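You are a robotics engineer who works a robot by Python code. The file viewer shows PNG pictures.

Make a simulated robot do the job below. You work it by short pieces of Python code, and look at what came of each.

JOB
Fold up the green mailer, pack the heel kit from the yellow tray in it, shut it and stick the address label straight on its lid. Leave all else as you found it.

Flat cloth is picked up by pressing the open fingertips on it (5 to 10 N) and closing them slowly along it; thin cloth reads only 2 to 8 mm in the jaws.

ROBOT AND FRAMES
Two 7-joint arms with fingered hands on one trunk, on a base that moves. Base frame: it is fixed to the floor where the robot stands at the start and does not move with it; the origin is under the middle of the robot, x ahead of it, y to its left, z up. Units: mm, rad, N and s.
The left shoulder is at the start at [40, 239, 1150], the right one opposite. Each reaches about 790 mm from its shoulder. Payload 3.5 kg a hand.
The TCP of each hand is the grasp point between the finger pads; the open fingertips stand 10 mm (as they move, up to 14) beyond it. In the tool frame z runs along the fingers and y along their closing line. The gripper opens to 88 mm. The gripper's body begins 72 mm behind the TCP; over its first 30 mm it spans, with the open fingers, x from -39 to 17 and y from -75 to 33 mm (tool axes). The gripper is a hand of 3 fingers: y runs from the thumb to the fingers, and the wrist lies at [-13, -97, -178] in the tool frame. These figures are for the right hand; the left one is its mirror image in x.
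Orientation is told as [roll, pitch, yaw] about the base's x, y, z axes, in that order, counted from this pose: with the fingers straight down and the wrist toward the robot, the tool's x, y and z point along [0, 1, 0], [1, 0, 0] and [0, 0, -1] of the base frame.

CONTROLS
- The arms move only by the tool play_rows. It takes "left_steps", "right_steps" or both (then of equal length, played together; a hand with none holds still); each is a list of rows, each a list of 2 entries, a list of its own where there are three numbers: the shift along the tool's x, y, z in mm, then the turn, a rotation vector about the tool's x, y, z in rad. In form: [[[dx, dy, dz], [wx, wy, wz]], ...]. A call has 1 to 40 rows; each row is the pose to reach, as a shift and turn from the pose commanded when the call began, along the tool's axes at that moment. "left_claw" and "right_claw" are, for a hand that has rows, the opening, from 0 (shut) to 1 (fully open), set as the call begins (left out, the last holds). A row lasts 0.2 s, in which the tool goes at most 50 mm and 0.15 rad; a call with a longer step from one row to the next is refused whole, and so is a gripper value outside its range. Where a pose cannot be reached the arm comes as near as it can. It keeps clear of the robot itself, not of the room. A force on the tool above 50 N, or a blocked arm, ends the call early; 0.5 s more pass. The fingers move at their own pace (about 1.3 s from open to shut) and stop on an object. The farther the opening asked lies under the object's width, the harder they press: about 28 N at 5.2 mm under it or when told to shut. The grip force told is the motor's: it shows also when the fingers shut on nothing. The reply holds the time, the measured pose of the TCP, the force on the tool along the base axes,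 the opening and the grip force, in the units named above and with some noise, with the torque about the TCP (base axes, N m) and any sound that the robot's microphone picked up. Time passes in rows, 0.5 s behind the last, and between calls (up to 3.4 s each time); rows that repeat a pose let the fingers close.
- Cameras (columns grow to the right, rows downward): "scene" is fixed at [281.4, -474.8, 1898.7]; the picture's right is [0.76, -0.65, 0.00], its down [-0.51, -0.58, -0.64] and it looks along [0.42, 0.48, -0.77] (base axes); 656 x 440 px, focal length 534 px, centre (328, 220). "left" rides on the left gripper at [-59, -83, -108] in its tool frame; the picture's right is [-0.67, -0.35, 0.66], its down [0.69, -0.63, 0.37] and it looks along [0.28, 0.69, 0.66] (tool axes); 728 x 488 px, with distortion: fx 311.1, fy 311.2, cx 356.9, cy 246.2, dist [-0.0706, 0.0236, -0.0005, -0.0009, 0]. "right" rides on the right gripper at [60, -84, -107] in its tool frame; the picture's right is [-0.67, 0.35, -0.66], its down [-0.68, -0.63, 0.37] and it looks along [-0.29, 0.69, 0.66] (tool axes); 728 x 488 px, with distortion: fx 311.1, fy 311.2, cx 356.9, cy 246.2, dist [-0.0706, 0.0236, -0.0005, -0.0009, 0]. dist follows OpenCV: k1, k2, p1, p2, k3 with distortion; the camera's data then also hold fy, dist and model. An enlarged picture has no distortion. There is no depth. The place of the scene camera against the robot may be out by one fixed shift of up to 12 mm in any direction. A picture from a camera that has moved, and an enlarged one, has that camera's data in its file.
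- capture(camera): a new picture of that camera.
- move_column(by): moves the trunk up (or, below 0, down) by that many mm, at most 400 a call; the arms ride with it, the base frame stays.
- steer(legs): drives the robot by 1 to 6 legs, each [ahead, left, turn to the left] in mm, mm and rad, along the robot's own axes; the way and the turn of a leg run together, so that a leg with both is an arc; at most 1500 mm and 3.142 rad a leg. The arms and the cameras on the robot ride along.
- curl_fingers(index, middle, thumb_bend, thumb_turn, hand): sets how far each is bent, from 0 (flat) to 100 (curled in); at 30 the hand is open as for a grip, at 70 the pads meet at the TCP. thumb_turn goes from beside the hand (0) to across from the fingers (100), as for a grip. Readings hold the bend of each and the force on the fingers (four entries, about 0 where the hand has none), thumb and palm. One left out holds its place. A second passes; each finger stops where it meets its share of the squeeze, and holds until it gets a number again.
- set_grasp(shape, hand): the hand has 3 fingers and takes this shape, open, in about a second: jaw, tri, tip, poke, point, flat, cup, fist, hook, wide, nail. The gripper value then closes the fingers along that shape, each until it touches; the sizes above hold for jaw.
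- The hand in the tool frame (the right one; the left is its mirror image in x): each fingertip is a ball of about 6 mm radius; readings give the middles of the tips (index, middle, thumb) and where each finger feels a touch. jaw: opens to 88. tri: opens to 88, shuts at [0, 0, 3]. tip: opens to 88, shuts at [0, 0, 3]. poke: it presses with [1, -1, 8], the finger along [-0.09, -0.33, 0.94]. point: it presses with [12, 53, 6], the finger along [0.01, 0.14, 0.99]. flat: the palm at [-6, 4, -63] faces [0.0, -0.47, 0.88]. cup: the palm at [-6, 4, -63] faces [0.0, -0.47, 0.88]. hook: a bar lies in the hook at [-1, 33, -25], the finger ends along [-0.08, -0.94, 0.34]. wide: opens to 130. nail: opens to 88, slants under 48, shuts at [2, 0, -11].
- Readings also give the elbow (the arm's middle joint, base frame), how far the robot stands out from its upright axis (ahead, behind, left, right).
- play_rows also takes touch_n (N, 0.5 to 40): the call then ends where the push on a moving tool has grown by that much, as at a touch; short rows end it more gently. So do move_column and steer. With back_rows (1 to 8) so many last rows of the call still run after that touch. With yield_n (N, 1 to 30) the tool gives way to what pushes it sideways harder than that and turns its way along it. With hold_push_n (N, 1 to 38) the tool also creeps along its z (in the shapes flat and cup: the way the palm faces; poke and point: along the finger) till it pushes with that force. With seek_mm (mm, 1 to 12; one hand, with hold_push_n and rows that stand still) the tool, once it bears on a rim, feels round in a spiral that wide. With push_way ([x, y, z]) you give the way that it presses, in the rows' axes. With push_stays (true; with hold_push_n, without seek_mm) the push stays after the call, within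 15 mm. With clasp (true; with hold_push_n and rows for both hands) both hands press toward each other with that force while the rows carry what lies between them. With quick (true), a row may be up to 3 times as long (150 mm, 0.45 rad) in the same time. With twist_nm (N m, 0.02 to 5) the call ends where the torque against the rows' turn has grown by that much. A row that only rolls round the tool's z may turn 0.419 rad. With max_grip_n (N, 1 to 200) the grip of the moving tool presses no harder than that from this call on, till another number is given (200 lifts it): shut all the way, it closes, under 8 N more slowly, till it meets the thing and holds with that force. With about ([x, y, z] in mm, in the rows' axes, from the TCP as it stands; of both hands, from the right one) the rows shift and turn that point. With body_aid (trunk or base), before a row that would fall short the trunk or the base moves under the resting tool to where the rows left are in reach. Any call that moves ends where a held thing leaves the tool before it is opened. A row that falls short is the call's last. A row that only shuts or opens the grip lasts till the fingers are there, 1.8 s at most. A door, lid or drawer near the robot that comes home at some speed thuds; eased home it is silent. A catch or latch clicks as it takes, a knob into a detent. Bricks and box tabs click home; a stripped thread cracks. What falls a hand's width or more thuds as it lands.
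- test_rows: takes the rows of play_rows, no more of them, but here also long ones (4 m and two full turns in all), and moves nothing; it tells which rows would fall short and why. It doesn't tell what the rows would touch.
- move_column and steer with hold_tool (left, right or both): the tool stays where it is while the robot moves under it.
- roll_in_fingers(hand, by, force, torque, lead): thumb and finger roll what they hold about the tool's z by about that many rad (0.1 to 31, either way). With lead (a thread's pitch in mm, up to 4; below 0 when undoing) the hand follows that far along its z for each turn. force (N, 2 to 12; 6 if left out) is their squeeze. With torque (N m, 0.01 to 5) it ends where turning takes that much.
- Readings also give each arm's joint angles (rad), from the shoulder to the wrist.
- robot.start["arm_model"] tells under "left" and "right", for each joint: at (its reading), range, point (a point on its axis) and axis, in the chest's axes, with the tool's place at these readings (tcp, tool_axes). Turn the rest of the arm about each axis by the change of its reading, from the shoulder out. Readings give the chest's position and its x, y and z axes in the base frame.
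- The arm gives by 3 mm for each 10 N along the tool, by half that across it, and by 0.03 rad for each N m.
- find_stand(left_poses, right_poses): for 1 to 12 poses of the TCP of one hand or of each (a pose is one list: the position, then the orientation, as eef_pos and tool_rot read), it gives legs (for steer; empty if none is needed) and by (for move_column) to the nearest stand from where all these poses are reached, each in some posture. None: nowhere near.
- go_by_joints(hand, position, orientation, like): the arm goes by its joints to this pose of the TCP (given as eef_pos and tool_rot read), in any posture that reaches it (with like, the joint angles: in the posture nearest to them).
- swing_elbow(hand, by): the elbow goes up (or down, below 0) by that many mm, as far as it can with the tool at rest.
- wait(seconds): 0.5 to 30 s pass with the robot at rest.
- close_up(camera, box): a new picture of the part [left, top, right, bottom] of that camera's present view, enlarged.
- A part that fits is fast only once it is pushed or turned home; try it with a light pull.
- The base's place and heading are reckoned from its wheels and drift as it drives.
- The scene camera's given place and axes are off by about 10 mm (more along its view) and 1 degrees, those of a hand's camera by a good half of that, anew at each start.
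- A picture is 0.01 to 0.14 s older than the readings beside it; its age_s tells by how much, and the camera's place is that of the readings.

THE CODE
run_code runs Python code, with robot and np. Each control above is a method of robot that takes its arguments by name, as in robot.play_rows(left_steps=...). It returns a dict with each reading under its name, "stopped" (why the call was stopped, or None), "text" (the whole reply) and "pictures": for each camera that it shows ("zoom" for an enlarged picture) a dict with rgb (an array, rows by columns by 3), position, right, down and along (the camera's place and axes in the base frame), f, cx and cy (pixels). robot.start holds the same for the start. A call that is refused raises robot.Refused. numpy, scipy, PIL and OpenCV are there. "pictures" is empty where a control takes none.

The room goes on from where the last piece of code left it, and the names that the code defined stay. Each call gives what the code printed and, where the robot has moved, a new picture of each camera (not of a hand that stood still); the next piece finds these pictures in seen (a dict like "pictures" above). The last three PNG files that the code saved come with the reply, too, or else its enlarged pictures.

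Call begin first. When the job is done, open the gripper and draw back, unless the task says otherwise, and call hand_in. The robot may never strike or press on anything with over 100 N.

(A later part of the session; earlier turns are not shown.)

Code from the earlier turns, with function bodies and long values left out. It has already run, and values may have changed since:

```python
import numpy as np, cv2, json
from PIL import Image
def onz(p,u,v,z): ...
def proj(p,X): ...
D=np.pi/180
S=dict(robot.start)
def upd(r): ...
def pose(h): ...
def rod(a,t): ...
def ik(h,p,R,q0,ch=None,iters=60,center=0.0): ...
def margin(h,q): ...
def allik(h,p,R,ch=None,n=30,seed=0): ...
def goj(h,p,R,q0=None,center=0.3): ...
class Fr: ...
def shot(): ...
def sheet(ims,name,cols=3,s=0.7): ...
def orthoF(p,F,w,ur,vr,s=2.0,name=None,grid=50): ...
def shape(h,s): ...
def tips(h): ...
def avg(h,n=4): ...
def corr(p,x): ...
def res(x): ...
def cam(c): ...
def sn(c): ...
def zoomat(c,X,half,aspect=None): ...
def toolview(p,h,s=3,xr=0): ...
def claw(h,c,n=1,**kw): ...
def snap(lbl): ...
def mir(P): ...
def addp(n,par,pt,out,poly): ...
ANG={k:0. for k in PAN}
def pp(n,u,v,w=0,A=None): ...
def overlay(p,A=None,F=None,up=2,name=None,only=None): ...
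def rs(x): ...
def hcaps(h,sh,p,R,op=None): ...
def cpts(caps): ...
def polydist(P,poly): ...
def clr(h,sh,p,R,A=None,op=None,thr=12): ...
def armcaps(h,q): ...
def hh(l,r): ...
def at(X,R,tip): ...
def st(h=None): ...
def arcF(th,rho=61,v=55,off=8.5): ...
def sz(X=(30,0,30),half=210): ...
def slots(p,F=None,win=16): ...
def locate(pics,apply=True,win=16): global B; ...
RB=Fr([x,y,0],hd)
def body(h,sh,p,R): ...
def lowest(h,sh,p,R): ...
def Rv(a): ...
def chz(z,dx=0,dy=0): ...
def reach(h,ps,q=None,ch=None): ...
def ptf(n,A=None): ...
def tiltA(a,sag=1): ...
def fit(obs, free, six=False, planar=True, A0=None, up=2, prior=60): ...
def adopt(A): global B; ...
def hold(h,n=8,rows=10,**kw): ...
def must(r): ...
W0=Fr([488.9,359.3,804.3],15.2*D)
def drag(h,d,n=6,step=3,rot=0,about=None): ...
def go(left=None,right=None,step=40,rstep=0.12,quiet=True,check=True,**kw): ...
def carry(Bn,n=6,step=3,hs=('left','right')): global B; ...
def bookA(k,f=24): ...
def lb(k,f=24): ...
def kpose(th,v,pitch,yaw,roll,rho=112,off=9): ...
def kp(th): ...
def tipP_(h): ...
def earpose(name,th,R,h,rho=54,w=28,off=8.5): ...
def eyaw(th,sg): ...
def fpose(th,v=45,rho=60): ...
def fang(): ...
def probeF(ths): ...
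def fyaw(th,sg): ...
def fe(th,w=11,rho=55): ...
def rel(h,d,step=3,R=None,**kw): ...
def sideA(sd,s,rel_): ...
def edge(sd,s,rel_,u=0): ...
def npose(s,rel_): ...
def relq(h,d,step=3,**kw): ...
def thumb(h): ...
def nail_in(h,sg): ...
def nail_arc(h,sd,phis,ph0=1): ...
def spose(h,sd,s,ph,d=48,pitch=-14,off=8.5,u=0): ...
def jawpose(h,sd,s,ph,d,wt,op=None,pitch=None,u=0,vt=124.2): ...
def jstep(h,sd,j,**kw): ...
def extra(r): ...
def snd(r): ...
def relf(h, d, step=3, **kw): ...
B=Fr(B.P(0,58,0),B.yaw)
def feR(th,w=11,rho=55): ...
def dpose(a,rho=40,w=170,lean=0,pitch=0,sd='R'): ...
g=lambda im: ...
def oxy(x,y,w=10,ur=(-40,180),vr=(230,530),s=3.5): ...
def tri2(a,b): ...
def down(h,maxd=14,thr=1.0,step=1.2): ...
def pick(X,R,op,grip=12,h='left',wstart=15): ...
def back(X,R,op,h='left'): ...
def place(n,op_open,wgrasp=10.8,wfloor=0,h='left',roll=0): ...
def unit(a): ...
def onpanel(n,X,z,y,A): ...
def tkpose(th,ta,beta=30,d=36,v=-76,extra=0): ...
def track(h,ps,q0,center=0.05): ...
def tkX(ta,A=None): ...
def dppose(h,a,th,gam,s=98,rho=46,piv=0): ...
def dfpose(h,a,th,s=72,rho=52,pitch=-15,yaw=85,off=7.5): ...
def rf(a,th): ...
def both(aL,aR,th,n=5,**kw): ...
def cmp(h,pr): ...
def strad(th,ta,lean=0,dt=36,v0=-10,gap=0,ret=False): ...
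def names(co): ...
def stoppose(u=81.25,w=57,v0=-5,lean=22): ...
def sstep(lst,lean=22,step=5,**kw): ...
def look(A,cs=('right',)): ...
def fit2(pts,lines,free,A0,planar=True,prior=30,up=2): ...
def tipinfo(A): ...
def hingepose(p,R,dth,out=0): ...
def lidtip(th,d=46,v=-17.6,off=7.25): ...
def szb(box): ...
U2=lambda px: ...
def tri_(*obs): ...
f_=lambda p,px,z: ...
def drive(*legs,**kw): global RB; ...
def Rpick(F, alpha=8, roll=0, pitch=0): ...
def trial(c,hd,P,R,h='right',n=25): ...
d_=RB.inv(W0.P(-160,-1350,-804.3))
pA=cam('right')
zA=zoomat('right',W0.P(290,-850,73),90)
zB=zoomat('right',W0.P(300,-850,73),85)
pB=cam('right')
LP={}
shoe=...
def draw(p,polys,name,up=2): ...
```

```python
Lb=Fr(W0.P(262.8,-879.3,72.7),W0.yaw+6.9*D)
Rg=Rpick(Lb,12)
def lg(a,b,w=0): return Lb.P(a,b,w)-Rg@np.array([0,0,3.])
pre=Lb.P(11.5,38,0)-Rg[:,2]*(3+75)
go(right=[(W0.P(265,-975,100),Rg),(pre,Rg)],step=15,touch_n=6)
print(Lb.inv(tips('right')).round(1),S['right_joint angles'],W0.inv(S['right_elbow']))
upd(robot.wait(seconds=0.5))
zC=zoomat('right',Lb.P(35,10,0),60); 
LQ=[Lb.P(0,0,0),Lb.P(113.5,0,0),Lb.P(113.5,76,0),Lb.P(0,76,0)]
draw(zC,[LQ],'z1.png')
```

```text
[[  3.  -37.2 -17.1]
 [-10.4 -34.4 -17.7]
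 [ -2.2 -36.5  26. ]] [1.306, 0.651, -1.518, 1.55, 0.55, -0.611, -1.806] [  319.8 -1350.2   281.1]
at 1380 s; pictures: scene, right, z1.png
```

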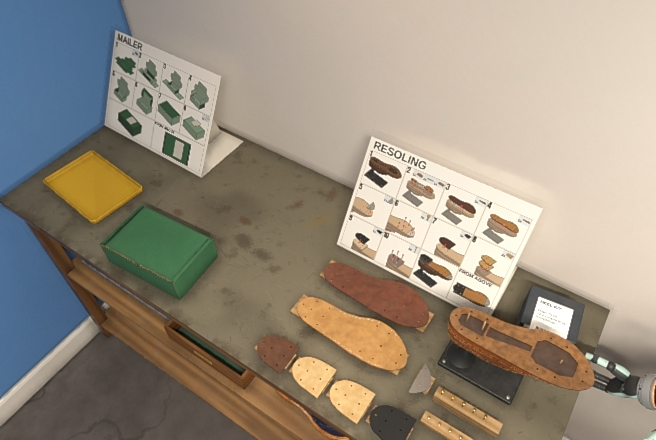

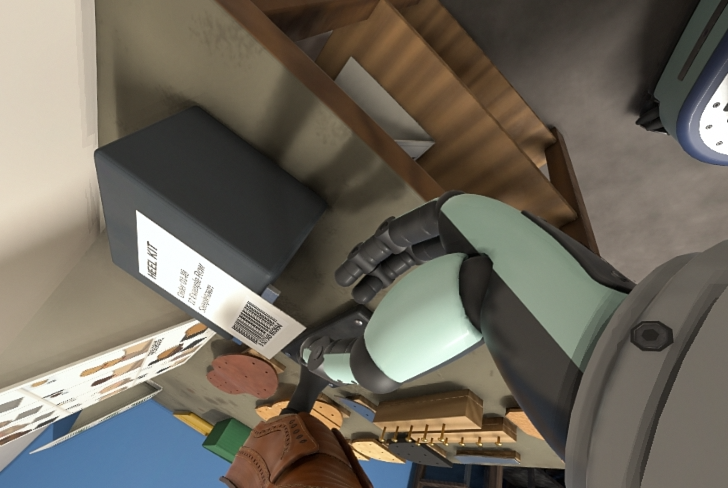

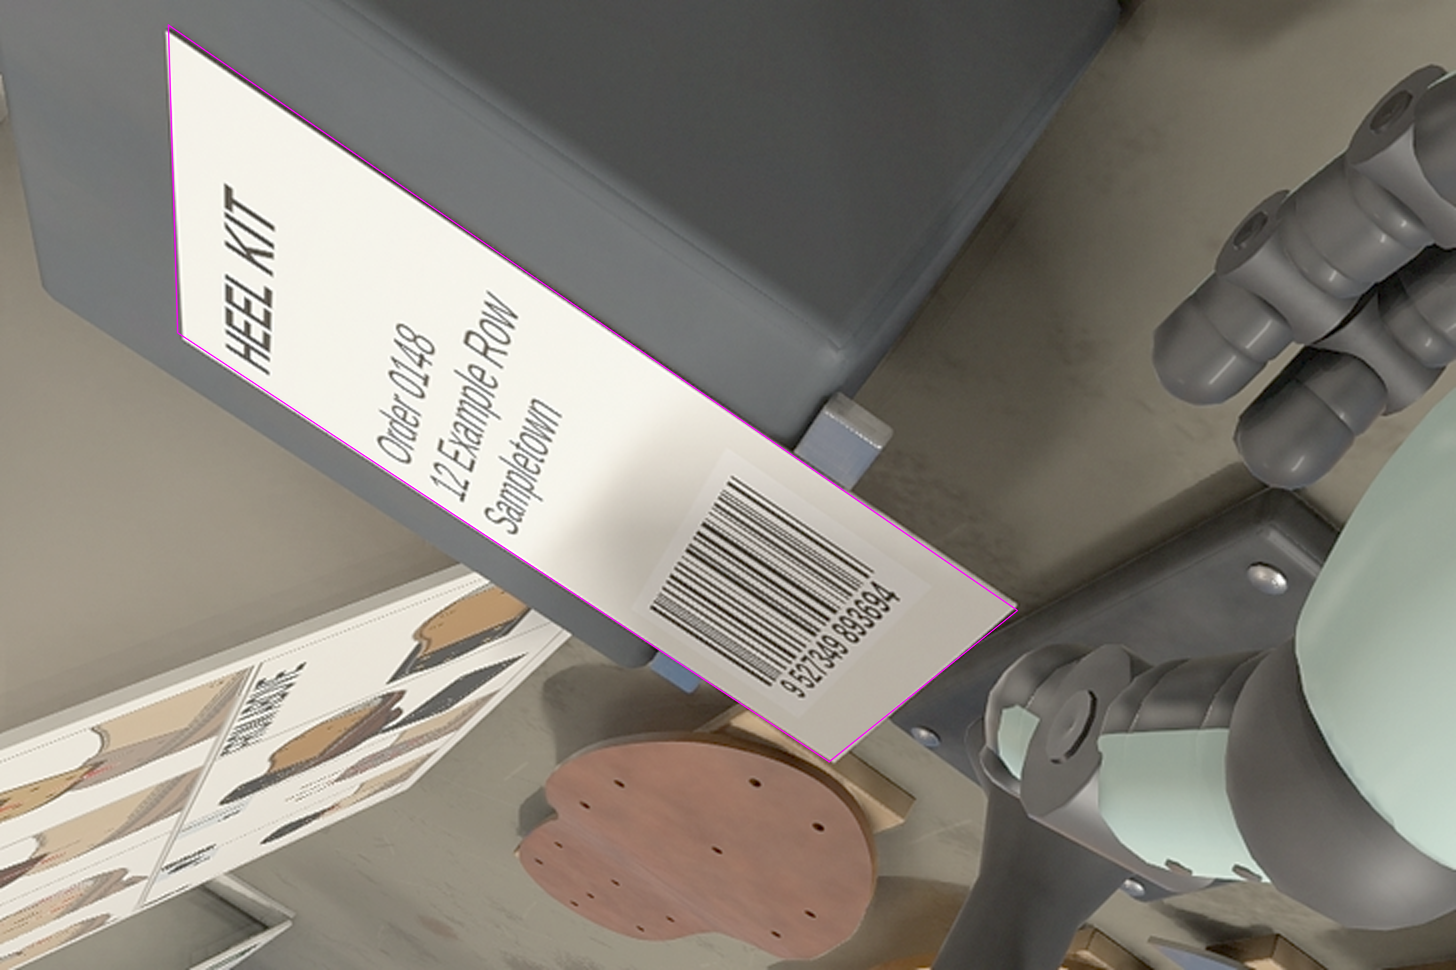

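```python
go(right=[(lg(7,0),Rg)],step=6,touch_n=4); print(Lb.inv(tips('right')).round(1).tolist())
go(right=[(lg(11.5,35),Rg)],step=6,touch_n=4); print(Lb.inv(tips('right')).round(1).tolist(),S['right_finger forces'],S['right_force'])
upd(robot.wait(seconds=0.5)); print(Lb.inv(tips('right')).round(1).tolist())
zC=zoomat('right',Lb.P(35,20,0),60); draw(zC,[LQ],'z1.png')
z=szb([530,300,656,385]); Image.fromarray(cv2.resize(z['rgb'],None,fx=2,fy=2,interpolation=cv2.INTER_CUBIC)).save('z2.png')
```

```text
[[10.6, -0.3, -21.2], [-2.8, 2.4, -21.8], [5.2, 0.6, 21.9]]
[[17.5, 33.8, -21.4], [4.0, 36.6, -22.0], [12.4, 34.8, 21.7]] [0.0, 0.0, 0.0, 0.0, 0.1, 0.0] [-0.1, 0.1, -0.3]
[[17.4, 33.9, -21.4], [3.9, 36.6, -22.0], [12.3, 34.8, 21.7]]
at 1385 s; pictures: scene, right, z1.png, z2.png
```

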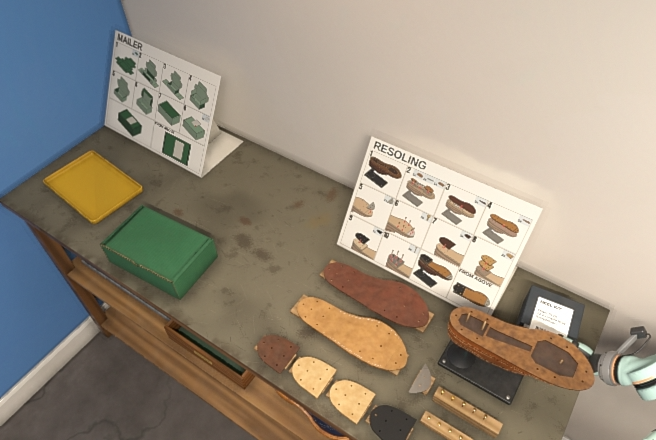

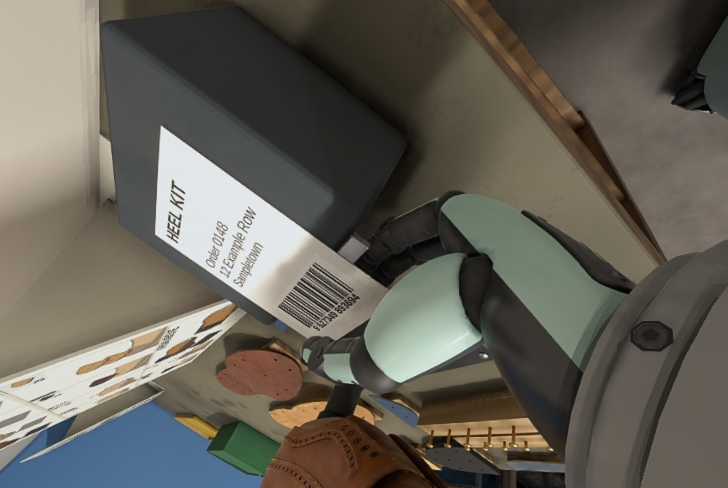

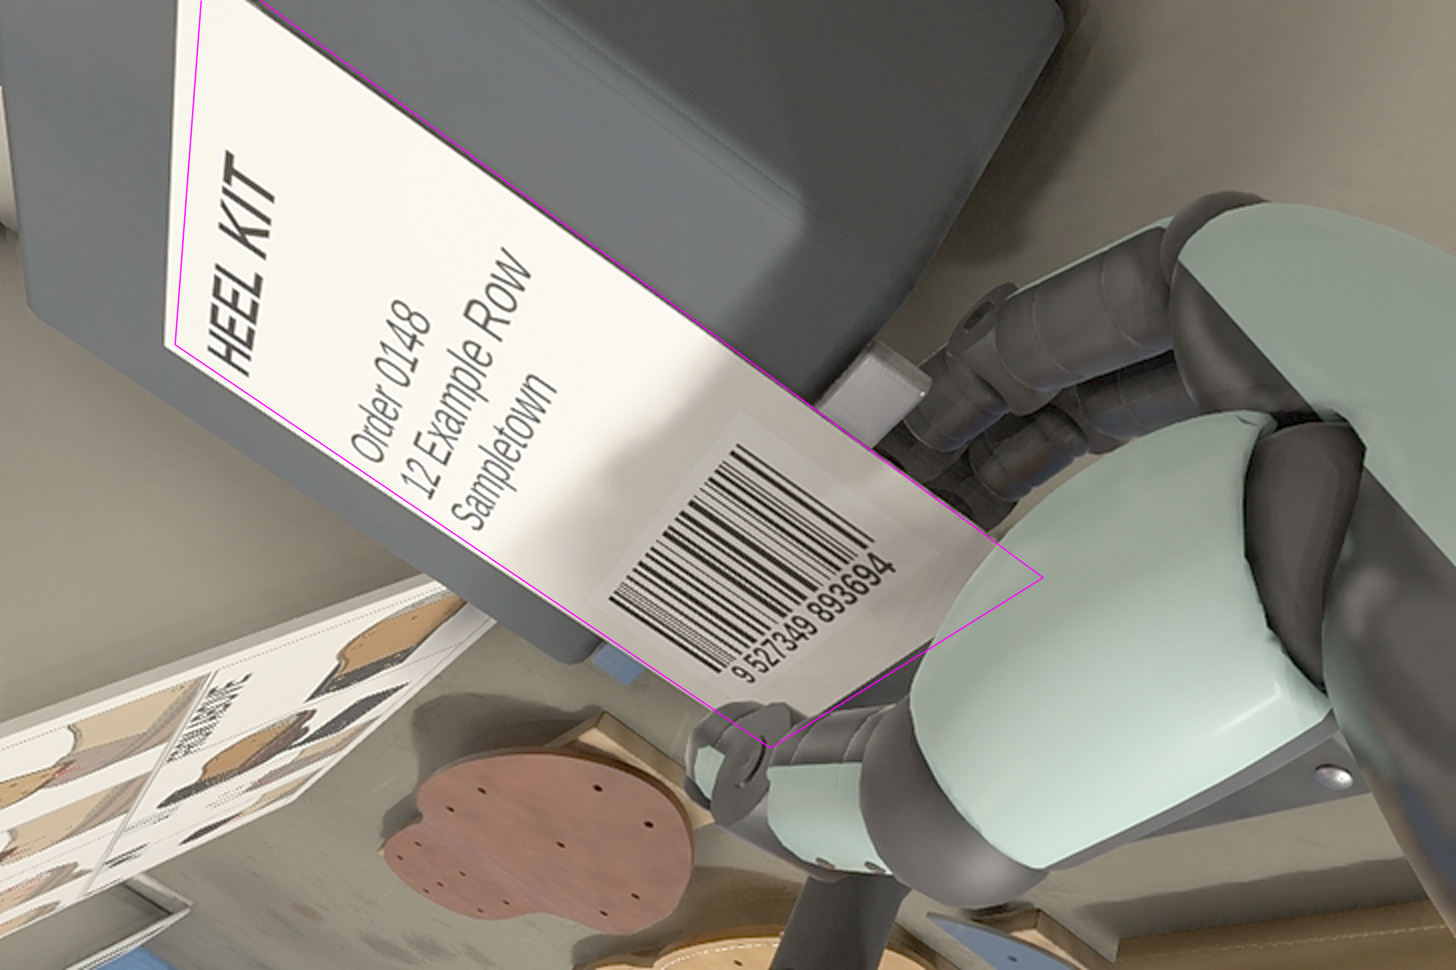

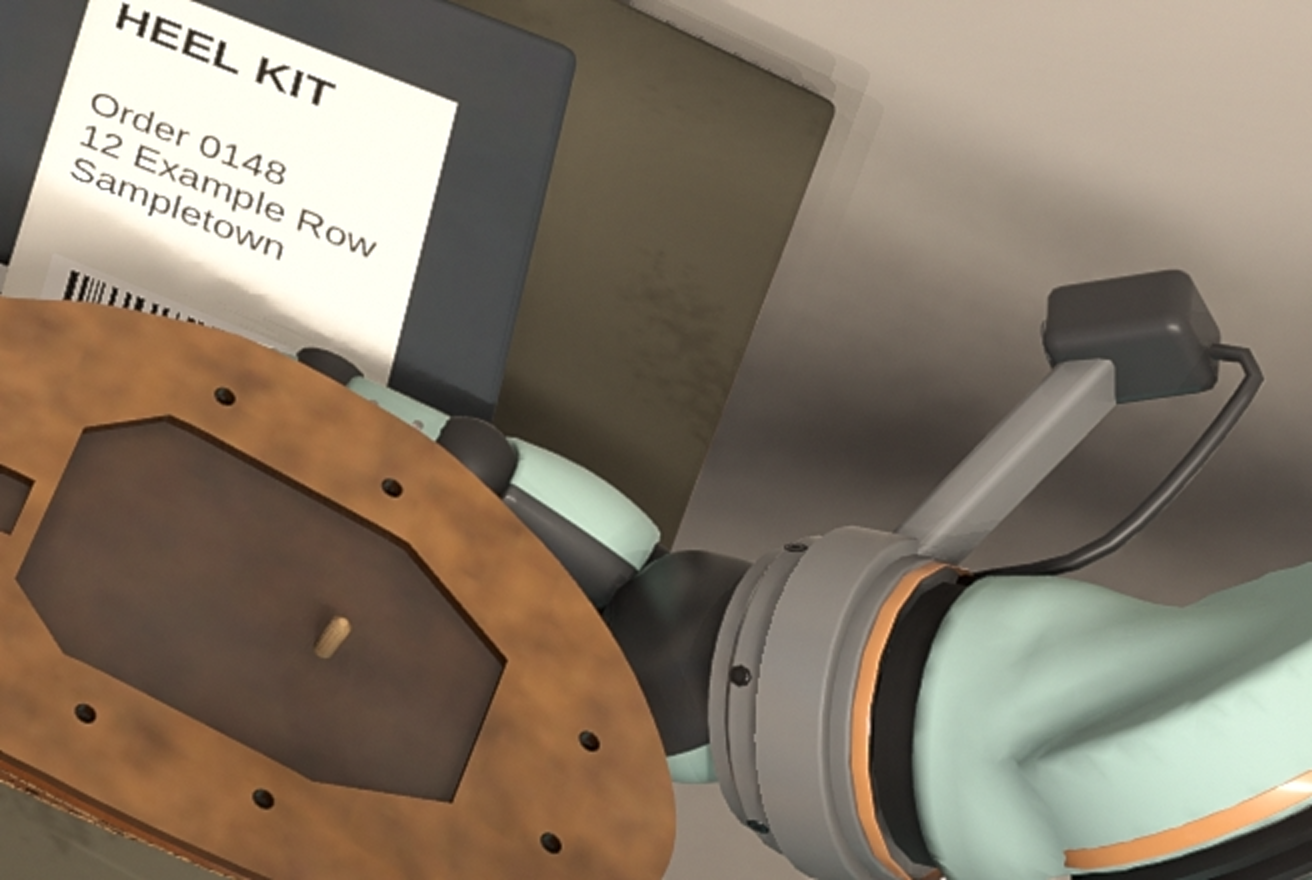

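```python
claw('right',0.1,3,max_grip_n=7.5); print(Lb.inv(tips('right')).round(1).tolist(),S['right_finger forces'],S['right_opening'])
r=claw('right',0.0,6,max_grip_n=7.5); print(Lb.inv(tips('right')).round(1).tolist(),S['right_finger forces'],S['right_opening'],S['right_grip_force'],S['right_force'],snd(r),S['right_fingertips'])
zC=zoomat('right',Lb.P(45,25,0),75); draw(zC,[LQ],'z1.png')
```

```text
[[17.0, 33.4, -8.6], [3.6, 36.5, -11.0], [12.1, 33.8, 9.2]] [0.0, 0.1, 0.0, 0.0, 0.0, 0.0] 7.7
[[17.3, 33.7, -6.1], [3.8, 37.2, -6.0], [12.3, 33.8, 3.1]] [3.9, 2.6, 0.0, 0.0, 6.6, 0.0] 0.2 7.4 [0.2, 0.3, -0.1]  [[4.9, 5.3, 3.0], [-9.0, 5.2, 3.6], [0.0, -3.9, 2.0]]
at 1388 s; pictures: scene, right, z1.png
```

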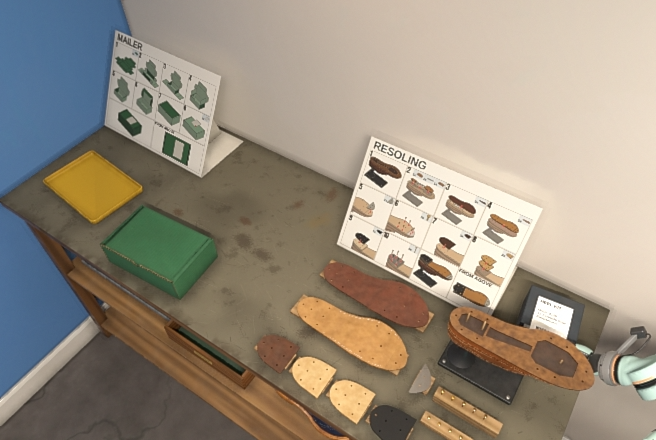

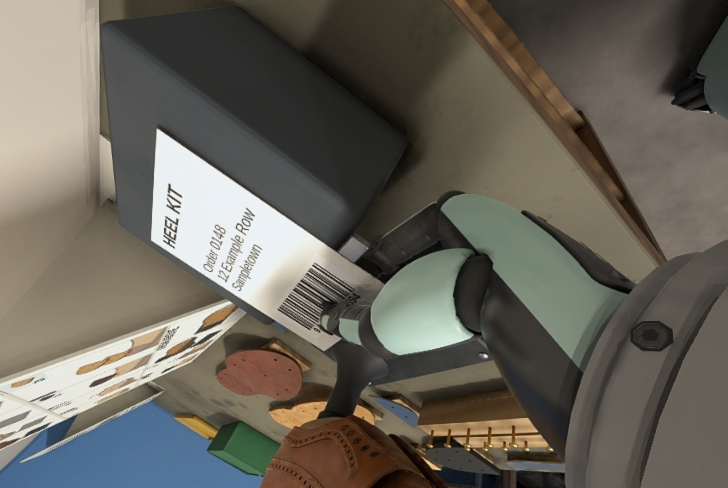

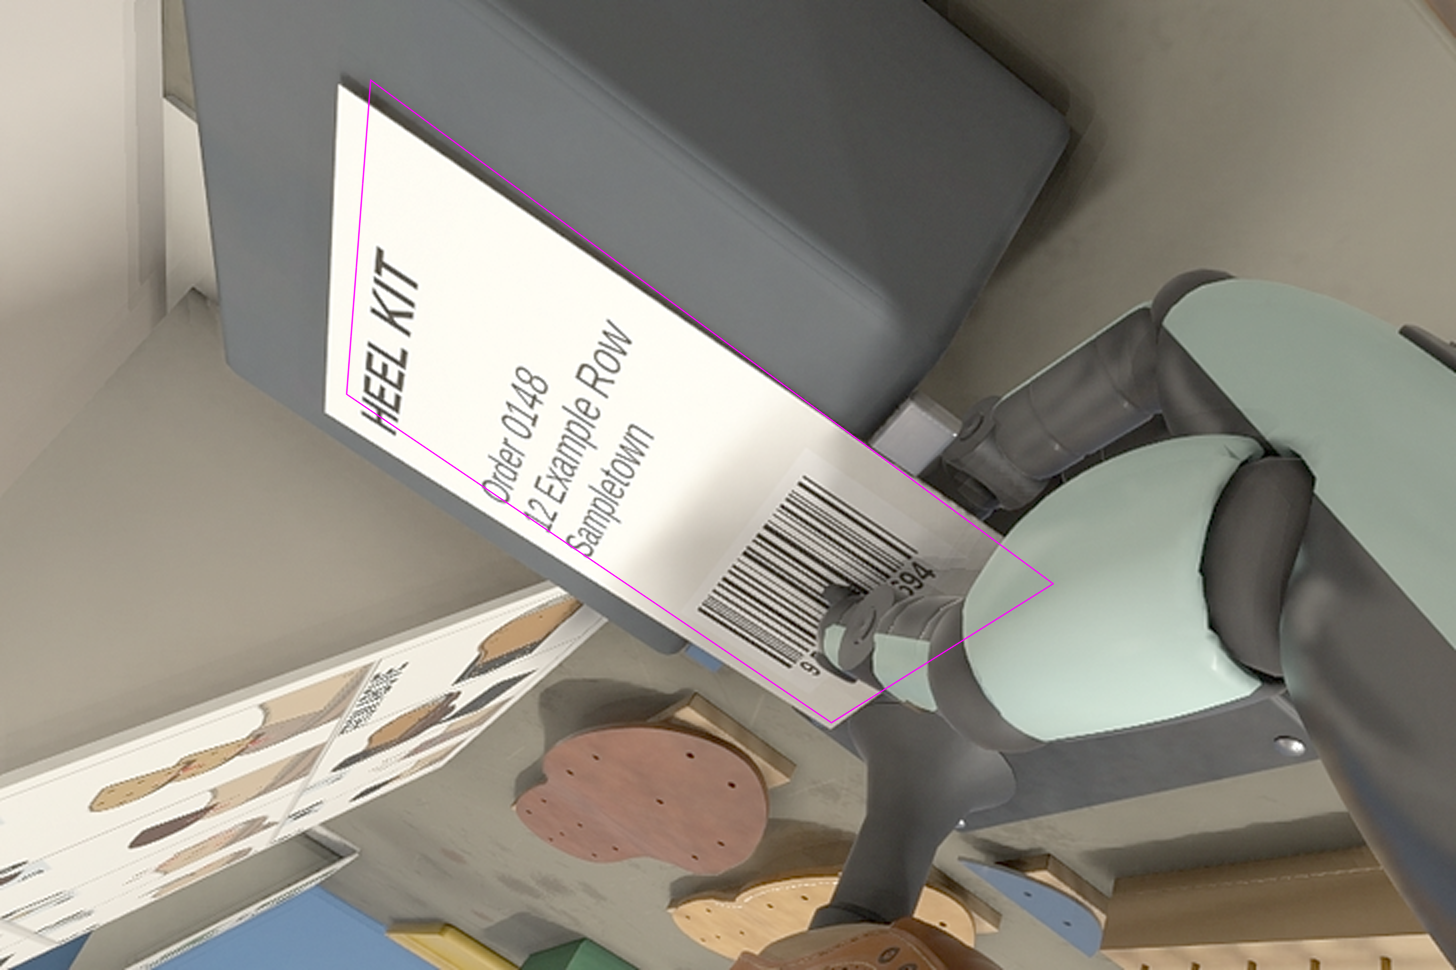

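```python
def relF(h,F,d,step=3,**kw):
    p,R=pose(h); d=F.Q@np.array(d,float); n=max(1,int(np.ceil(np.linalg.norm(d)/step)))
    r=upd(robot.play_rows(**{h+'_steps':[[(R.T@d*i/n).tolist(),[0,0,0]] for i in range(1,n+1)]},**kw))
    print(r['stopped'],snd(r),(np.array(S[h+'_force'])@F.Q).round(1),S[h+'_finger forces'],S[h+'_opening'],F.inv(pose(h)[0]).round(1))
    if r['stopped'] or 'short' in r['text']: raise RuntimeError('stopped')
    return r
relF('right',Lb,(-2,0,4),step=1.5,touch_n=4)
relF('right',Lb,(0,0,8),step=2,touch_n=4)
zC=zoomat('right',Lb.P(45,25,10),75); draw(zC,[[q+np.array([0,0,12.])-2*Lb.Q[:,0] for q in LQ]],'z1.png')
```

```text
None  [-0.4 -0.  -0.2] [4.0, 2.5, 0.0, 0.1, 6.4, 0.0] 0.2 [ 9.4 33.1  4.3]
None  [0.3 0.4 0.5] [4.7, 2.1, 0.1, 0.0, 6.8, 0.0] 0.2 [ 9.7 34.1 11.9]
at 1391 s; pictures: scene, right, z1.png
```

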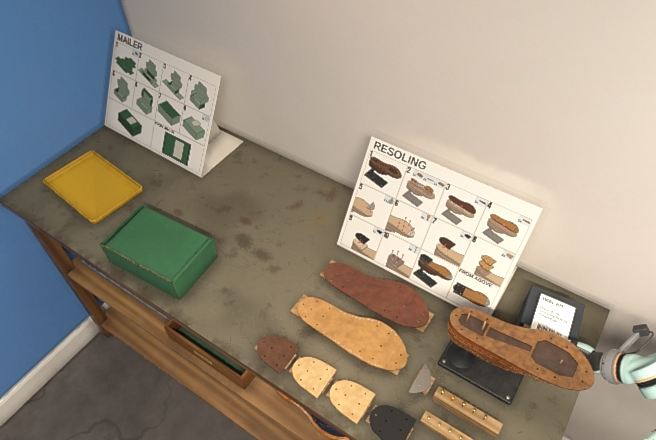

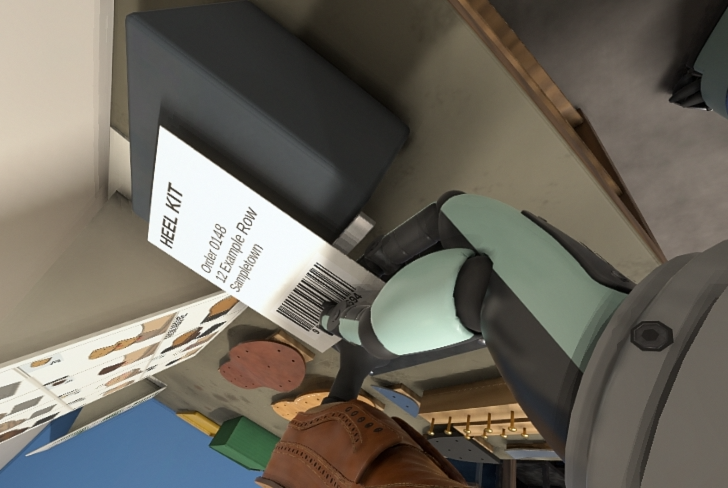

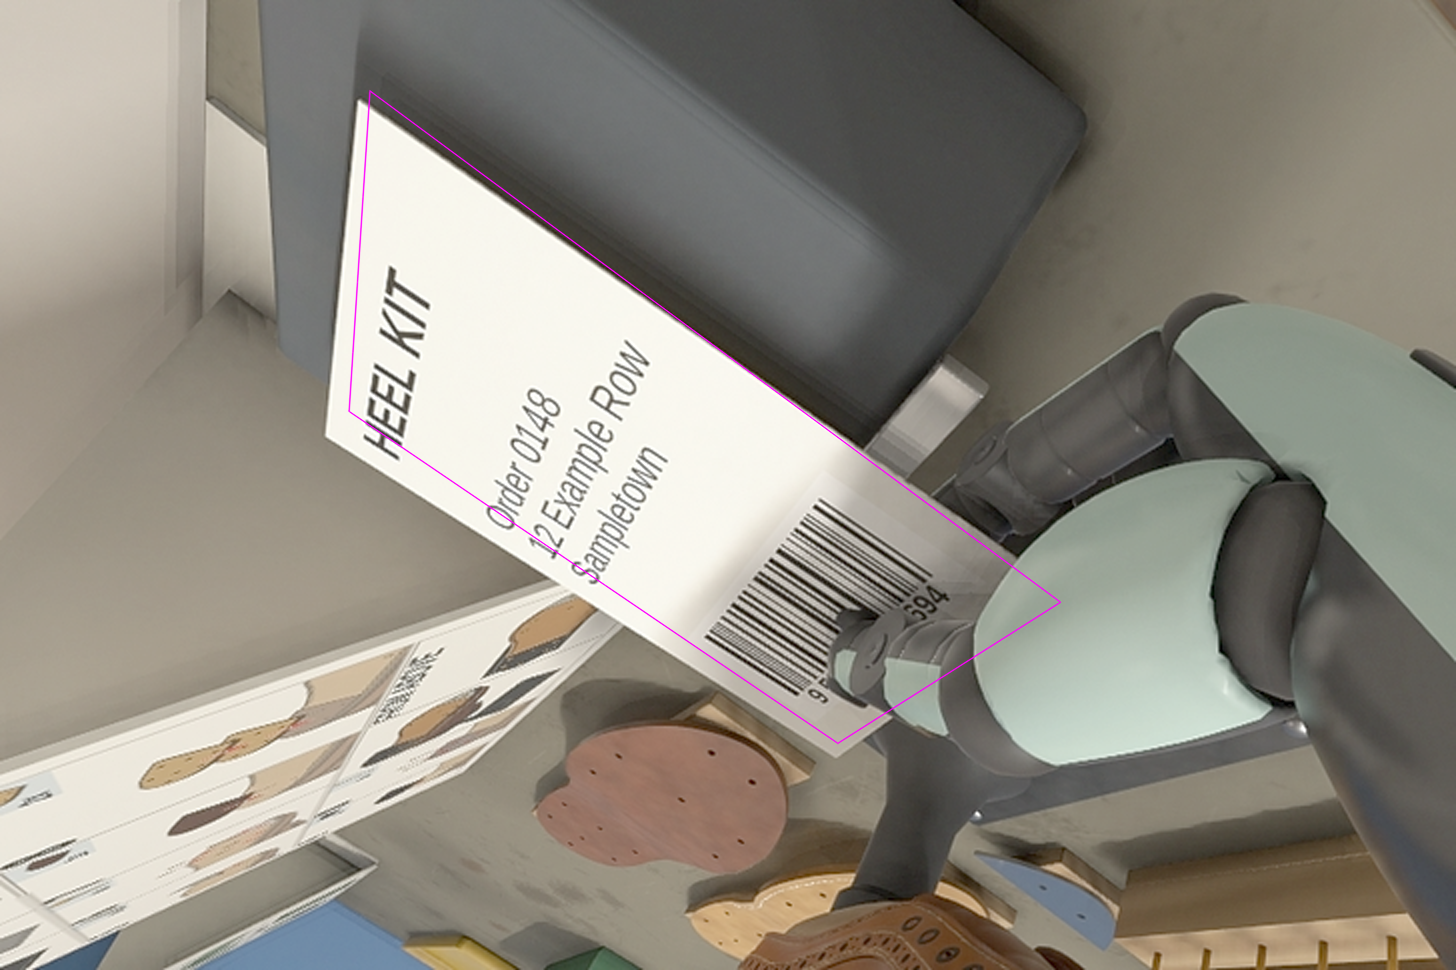

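```python
relF('right',Lb,(-3,-40,5),step=6,touch_n=4)
relF('right',Lb,(0,-60,5),step=10,touch_n=4)
relF('right',Lb,(0,-70,20),step=15)
print(S['right_joint angles'],W0.inv(S['right_elbow']),W0.inv(pose('right')[0]))
zH=zoomat('right',pose('right')[0]+pose('right')[1]@np.array([45,0,5.]),80); Image.fromarray(cv2.resize(g(zH['rgb']),None,fx=2,fy=2,interpolation=cv2.INTER_CUBIC)).save('z1.png'); poseH=pose('right')
```

```text
None  [0.1 0.5 0.2] [4.7, 2.2, 0.0, 0.1, 7.0, 0.1] 0.2 [ 6.  -6.9 15.5]
None  [-1.2  0.3 -0.1] [4.6, 2.1, 0.0, 0.0, 7.0, 0.0] 0.2 [  6.5 -68.7  22. ]
None  [ 0.6  0.5 -1.3] [4.3, 2.2, 0.0, 0.1, 6.5, 0.0] 0.2 [   8.2 -137.9   39.7]
[1.286, 1.0, -1.518, 1.943, 0.538, -0.653, -1.759] [  353.  -1439.8   323.4] [  287.5 -1015.2   112.4]
at 1397 s; pictures: scene, right, z1.png
```

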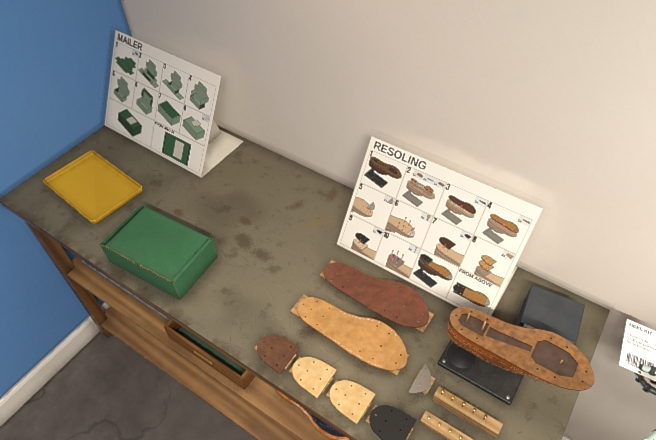

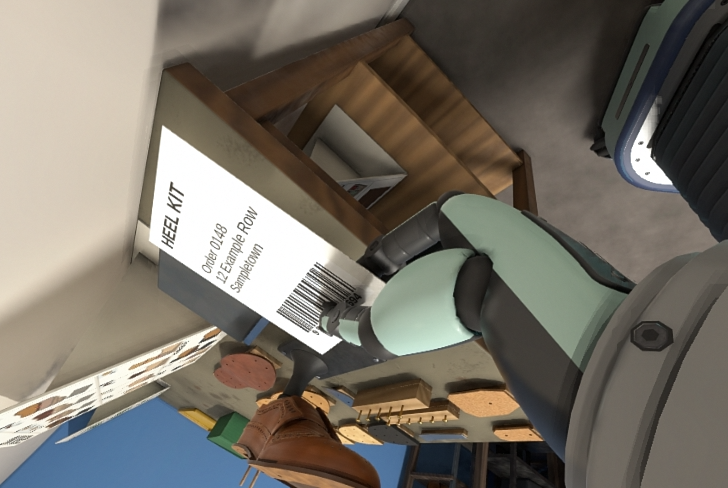

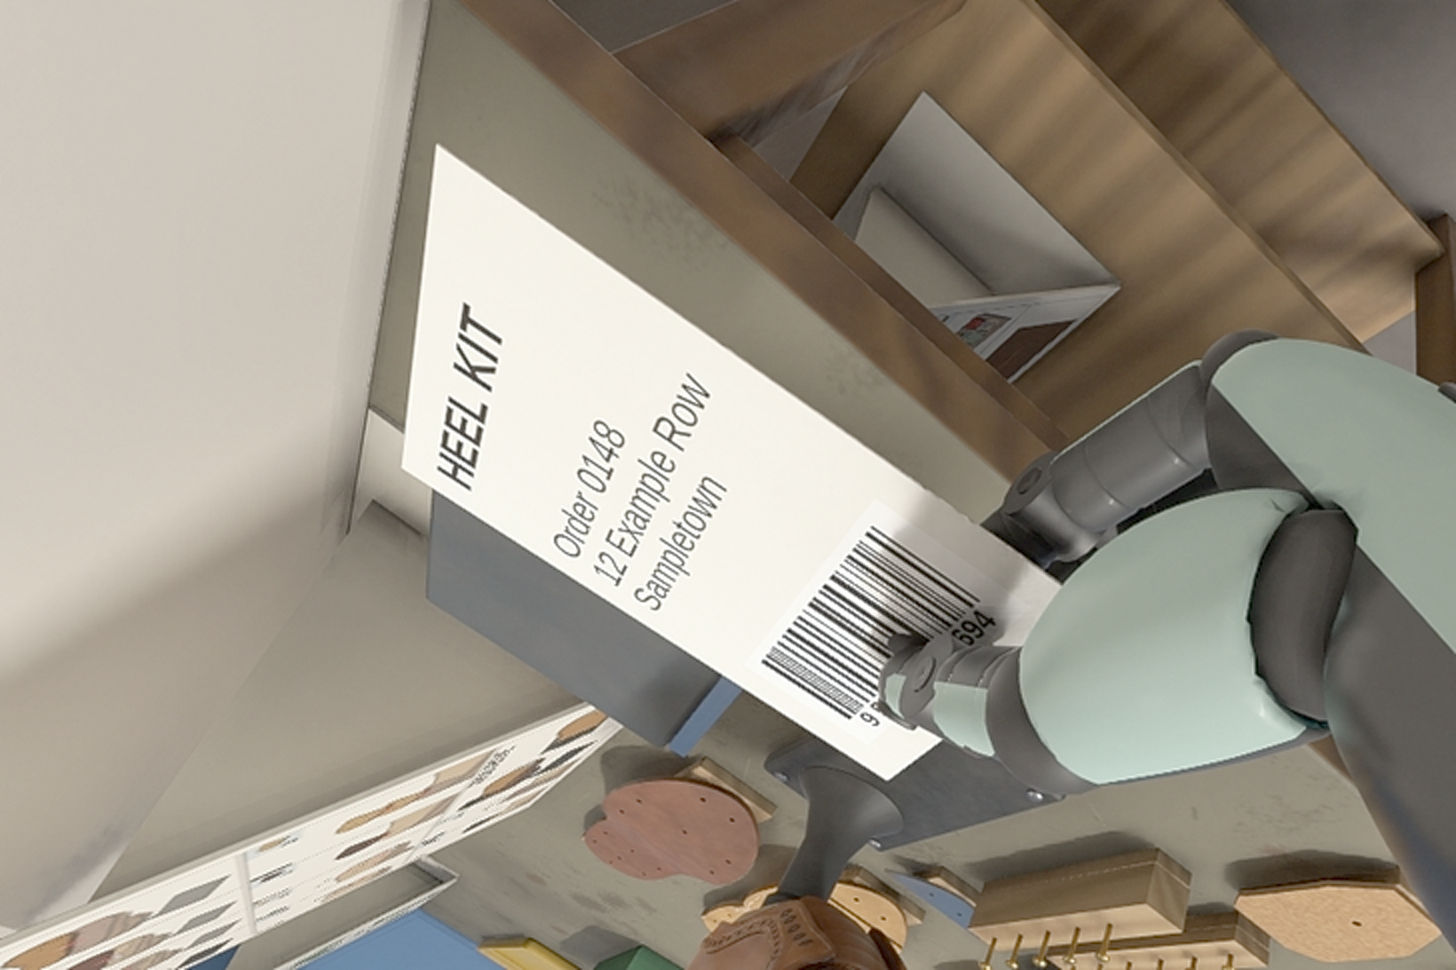

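```python
relF('right',W0,(-40,0,150),step=25)
print(S['right_joint angles'],W0.inv(S['right_elbow']))
d_=RB.inv(W0.P(-510,-1350,-804.3)); drive((d_[0],d_[1],0))
drive((0,0,-30*D))
print(W0.inv(pose('right')[0]),W0.inv(pose('left')[0]),W0.inv(S['right_elbow']),S['right_finger forces'])
```

```text
None  [-0.2 -1.4  0.7] [4.2, 2.1, 0.0, 0.0, 6.3, 0.0] 0.2 [  245.  -1014.9   264.2]
[1.669, 1.115, -1.497, 2.178, 1.014, -0.862, -1.74] [  349.9 -1436.7   427.9]
None  W0 [ -505. -1347.] 44.6 [542.0, 265.0, 587.0, 486.0]
None  W0 [ -510. -1349.] 14.0 [542.0, 262.0, 588.0, 486.0]
[   14.2 -1261.2   265.3] [ -209.7 -1086.7   345.5] [ -113.7 -1678.3   428.7] [4.1, 2.2, 0.0, 0.0, 6.7, 0.0]
at 1404 s; pictures: scene, right, left
```

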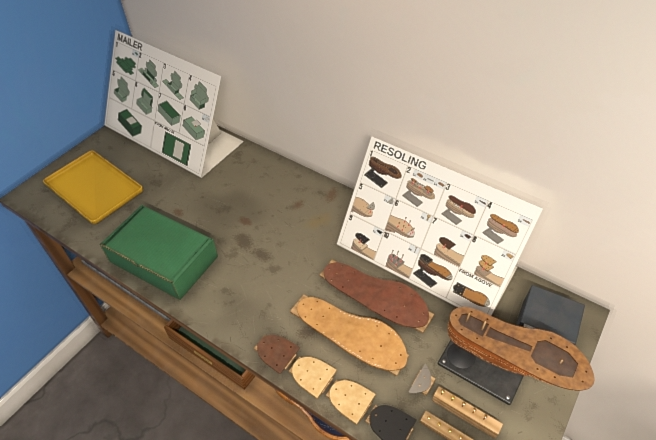

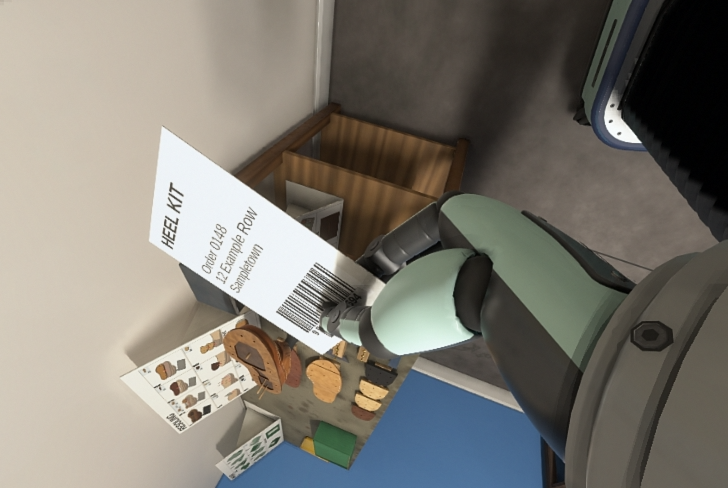

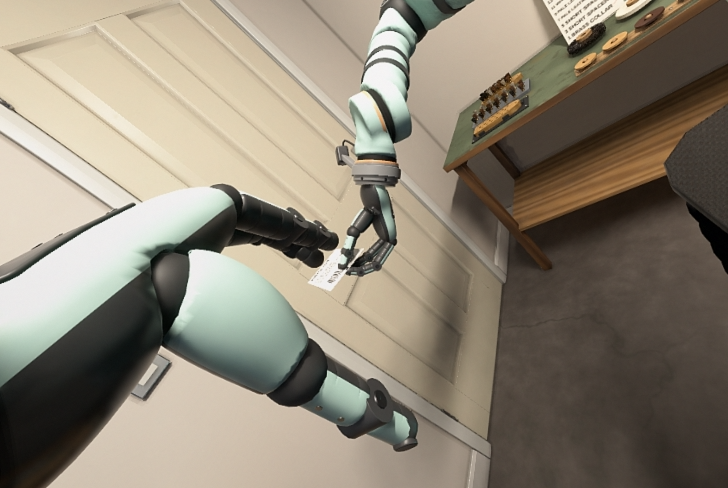

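```python
print(W0.inv(B.o),(B.yaw-W0.yaw)/D)
Rl1=Rv(-26)@Rpick(B,12); Pl1=B.P(-35,-23,120)
Rl2=Rpick(B,25,0,28); Pl2=B.P(-55,-65,95)
RLp=B.R(0,0,-90); PLp=B.P(50,-20,85)
for c,hd in (((-500,-200),14),((-480,-140),14),((-490,-260),22)):
    print(c,hd)
    print('  R1',trial(c,hd,Pl1,Rl1,n=12)[:2]); print('  R2',trial(c,hd,Pl2,Rl2,n=12)[:2]); print('  L',trial(c,hd,PLp,RLp,h='left',n=12)[:2])
```

```text
[-5.1 43.2  0. ] 3.1514154891344432
(-500, -200) 14
  R1 [(np.float64(0.91), array([ 1.3,  0.6, -1.3,  1.6, -1.6,  0.6, -0.1]), array([ -82., -430.,  287.])), (np.float64(0.19), array([ 0.8,  0.3, -0.7,  1.6,  1.6, -1.3, -2.8]), array([-155., -402.,  156.]))]
  R2 [(np.float64(0.68), array([ 1.4,  0.6, -1.4,  1.8,  1.4, -1.3, -2.1]), array([ -78., -407.,  298.])), (np.float64(0.66), array([ 1.7,  0.6, -1.7,  1.8, -2.2,  0.9,  0.6]), array([ -72., -378.,  393.]))]
  L [(np.float64(0.85), array([ 1.4,  0.6, -1.3,  0.9, -1.4,  1.4,  1.4]), array([-222.,  185.,  320.])), (np.float64(0.77), array([ 1.2,  0.4, -0.5,  0.9,  2. , -1.9, -0.7]), array([-232.,  148.,  240.]))]
(-480, -140) 14
  R1 [(np.float64(0.68), array([ 1.2,  0.8, -1.3,  1.8, -1.6,  0.6, -0.1]), array([ -73., -432.,  285.])), (np.float64(0.25), array([ 0.7,  0.4, -0.5,  1.8,  1.6, -1.5, -2.8]), array([-165., -387.,  130.]))]
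  R2 [(np.float64(0.44), array([ 1.6,  0.8, -1.7,  2.1, -2.4,  1. ,  0.6]), array([ -51., -380.,  380.])), (np.float64(0.44), array([ 1.3,  0.8, -1.4,  2.1,  1.4, -1.3, -2. ]), array([ -63., -405.,  300.]))]
  L [(np.float64(1.0), array([ 1.4,  0.6, -1.4,  1.1, -1.4,  1.2,  1.6]), array([-201.,  244.,  320.])), (np.float64(0.77), array([ 1.1,  0.4, -0.6,  1.1,  2. , -1.8, -0.6]), array([-219.,  209.,  228.]))]
(-490, -260) 22
  R1 [(np.float64(0.9), array([ 1.4,  0.7, -1.4,  1.6, -1.7,  0.5,  0.1]), array([ -41., -431.,  300.])), (np.float64(0.31), array([ 1. ,  0.5, -0.9,  1.6,  1.6, -1. , -2.7]), array([ -84., -434.,  199.]))]
  R2 [(np.float64(0.71), array([ 1.4,  0.6, -1.3,  1.8,  1.4, -1.4, -2. ]), array([ -45., -402.,  297.])), (np.float64(0.64), array([ 1.7,  0.6, -1.8,  1.8, -2.2,  0.9,  0.8]), array([ -43., -369.,  399.]))]
  L [(np.float64(0.17), array([ 1.5,  0.2, -1.4,  0.2, -1.4,  1.8,  0.8]), array([-222.,   58.,  316.])), (np.float64(0.17), array([ 1.5,  0.1,  1.2,  0.2,  0.3, -2. , -1.2]), array([-221.,   56.,  315.]))]
at 1404 s; pictures: none, as the robot has not moved
```

```python
for tgt in ((-510,-750),(-500,-210)):
    d_=RB.inv(W0.P(*tgt,-804.3)); drive((d_[0],d_[1],0))
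print(B.inv(pose('right')[0]),B.inv(pose('left')[0]),S['right_finger forces'])
```

```text
None  W0 [-505. -750.] 13.8 [543.0, 260.0, 588.0, 485.0]
None  W0 [-502. -210.] 13.4 [542.0, 263.0, 586.0, 488.0]
[  13.9 -174.7  264.4] [-197.9   14.8  345.6] [4.1, 2.2, 0.0, 0.0, 6.5, 0.0]
at 1411 s; pictures: scene, right, left
```

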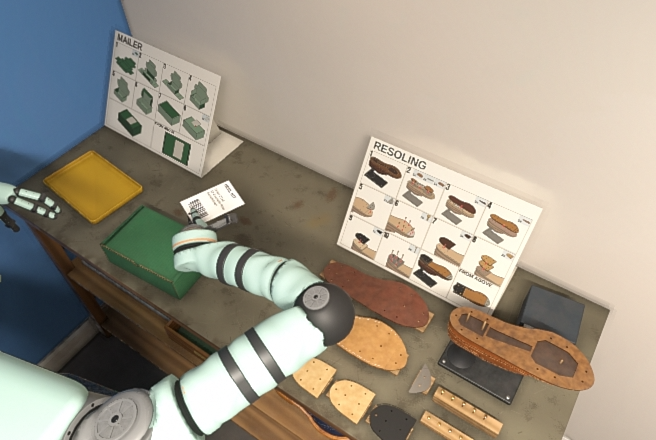

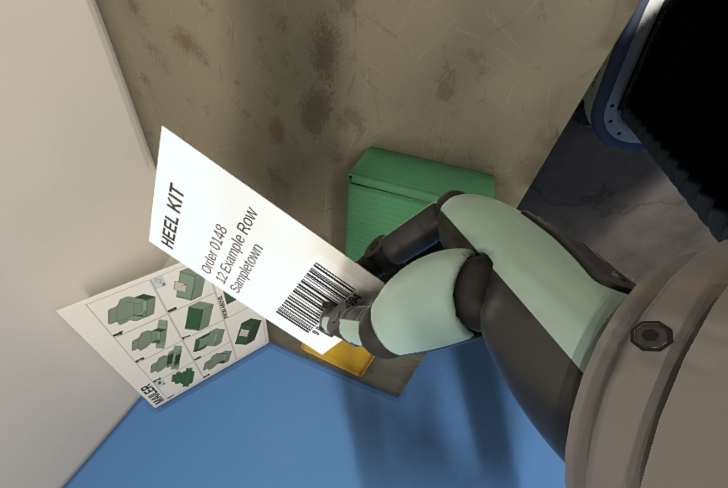

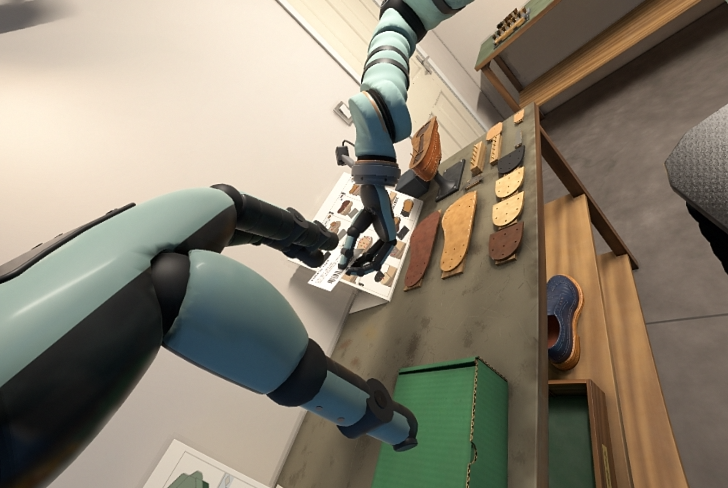

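```python
go(left=[(B.P(-60,110,280),B.R(0,-10,-80)),(B.P(70,60,190),B.R(0,0,-90))],step=35,left_claw=0.45); print(S['left_joint angles'],S['stands out'],S['left_fingertips'])
upd(robot.wait(seconds=0.5))
pL1=cam('left'); Ash={**ANG,'lid':91.5,'tuck':89,'F':90}
Image.fromarray(g(overlay(pL1,Ash,only=['TL','TR','F','K']))).save('ov_left.png')
z=szb([108,95,213,180]); Image.fromarray(cv2.resize(z['rgb'],None,fx=2,fy=2,interpolation=cv2.INTER_CUBIC)).save('z2.png')
```

```text
[1.447, 0.518, -0.501, 0.518, 2.257, -2.155, -0.75] [713.0, 263.0, 357.0, 487.0] [[-5.1, 24.3, 3.3], [9.3, 25.6, 4.1], [0.0, -26.5, 1.7]]
at 1415 s; pictures: scene, right, left, ov_left.png, z2.png
```

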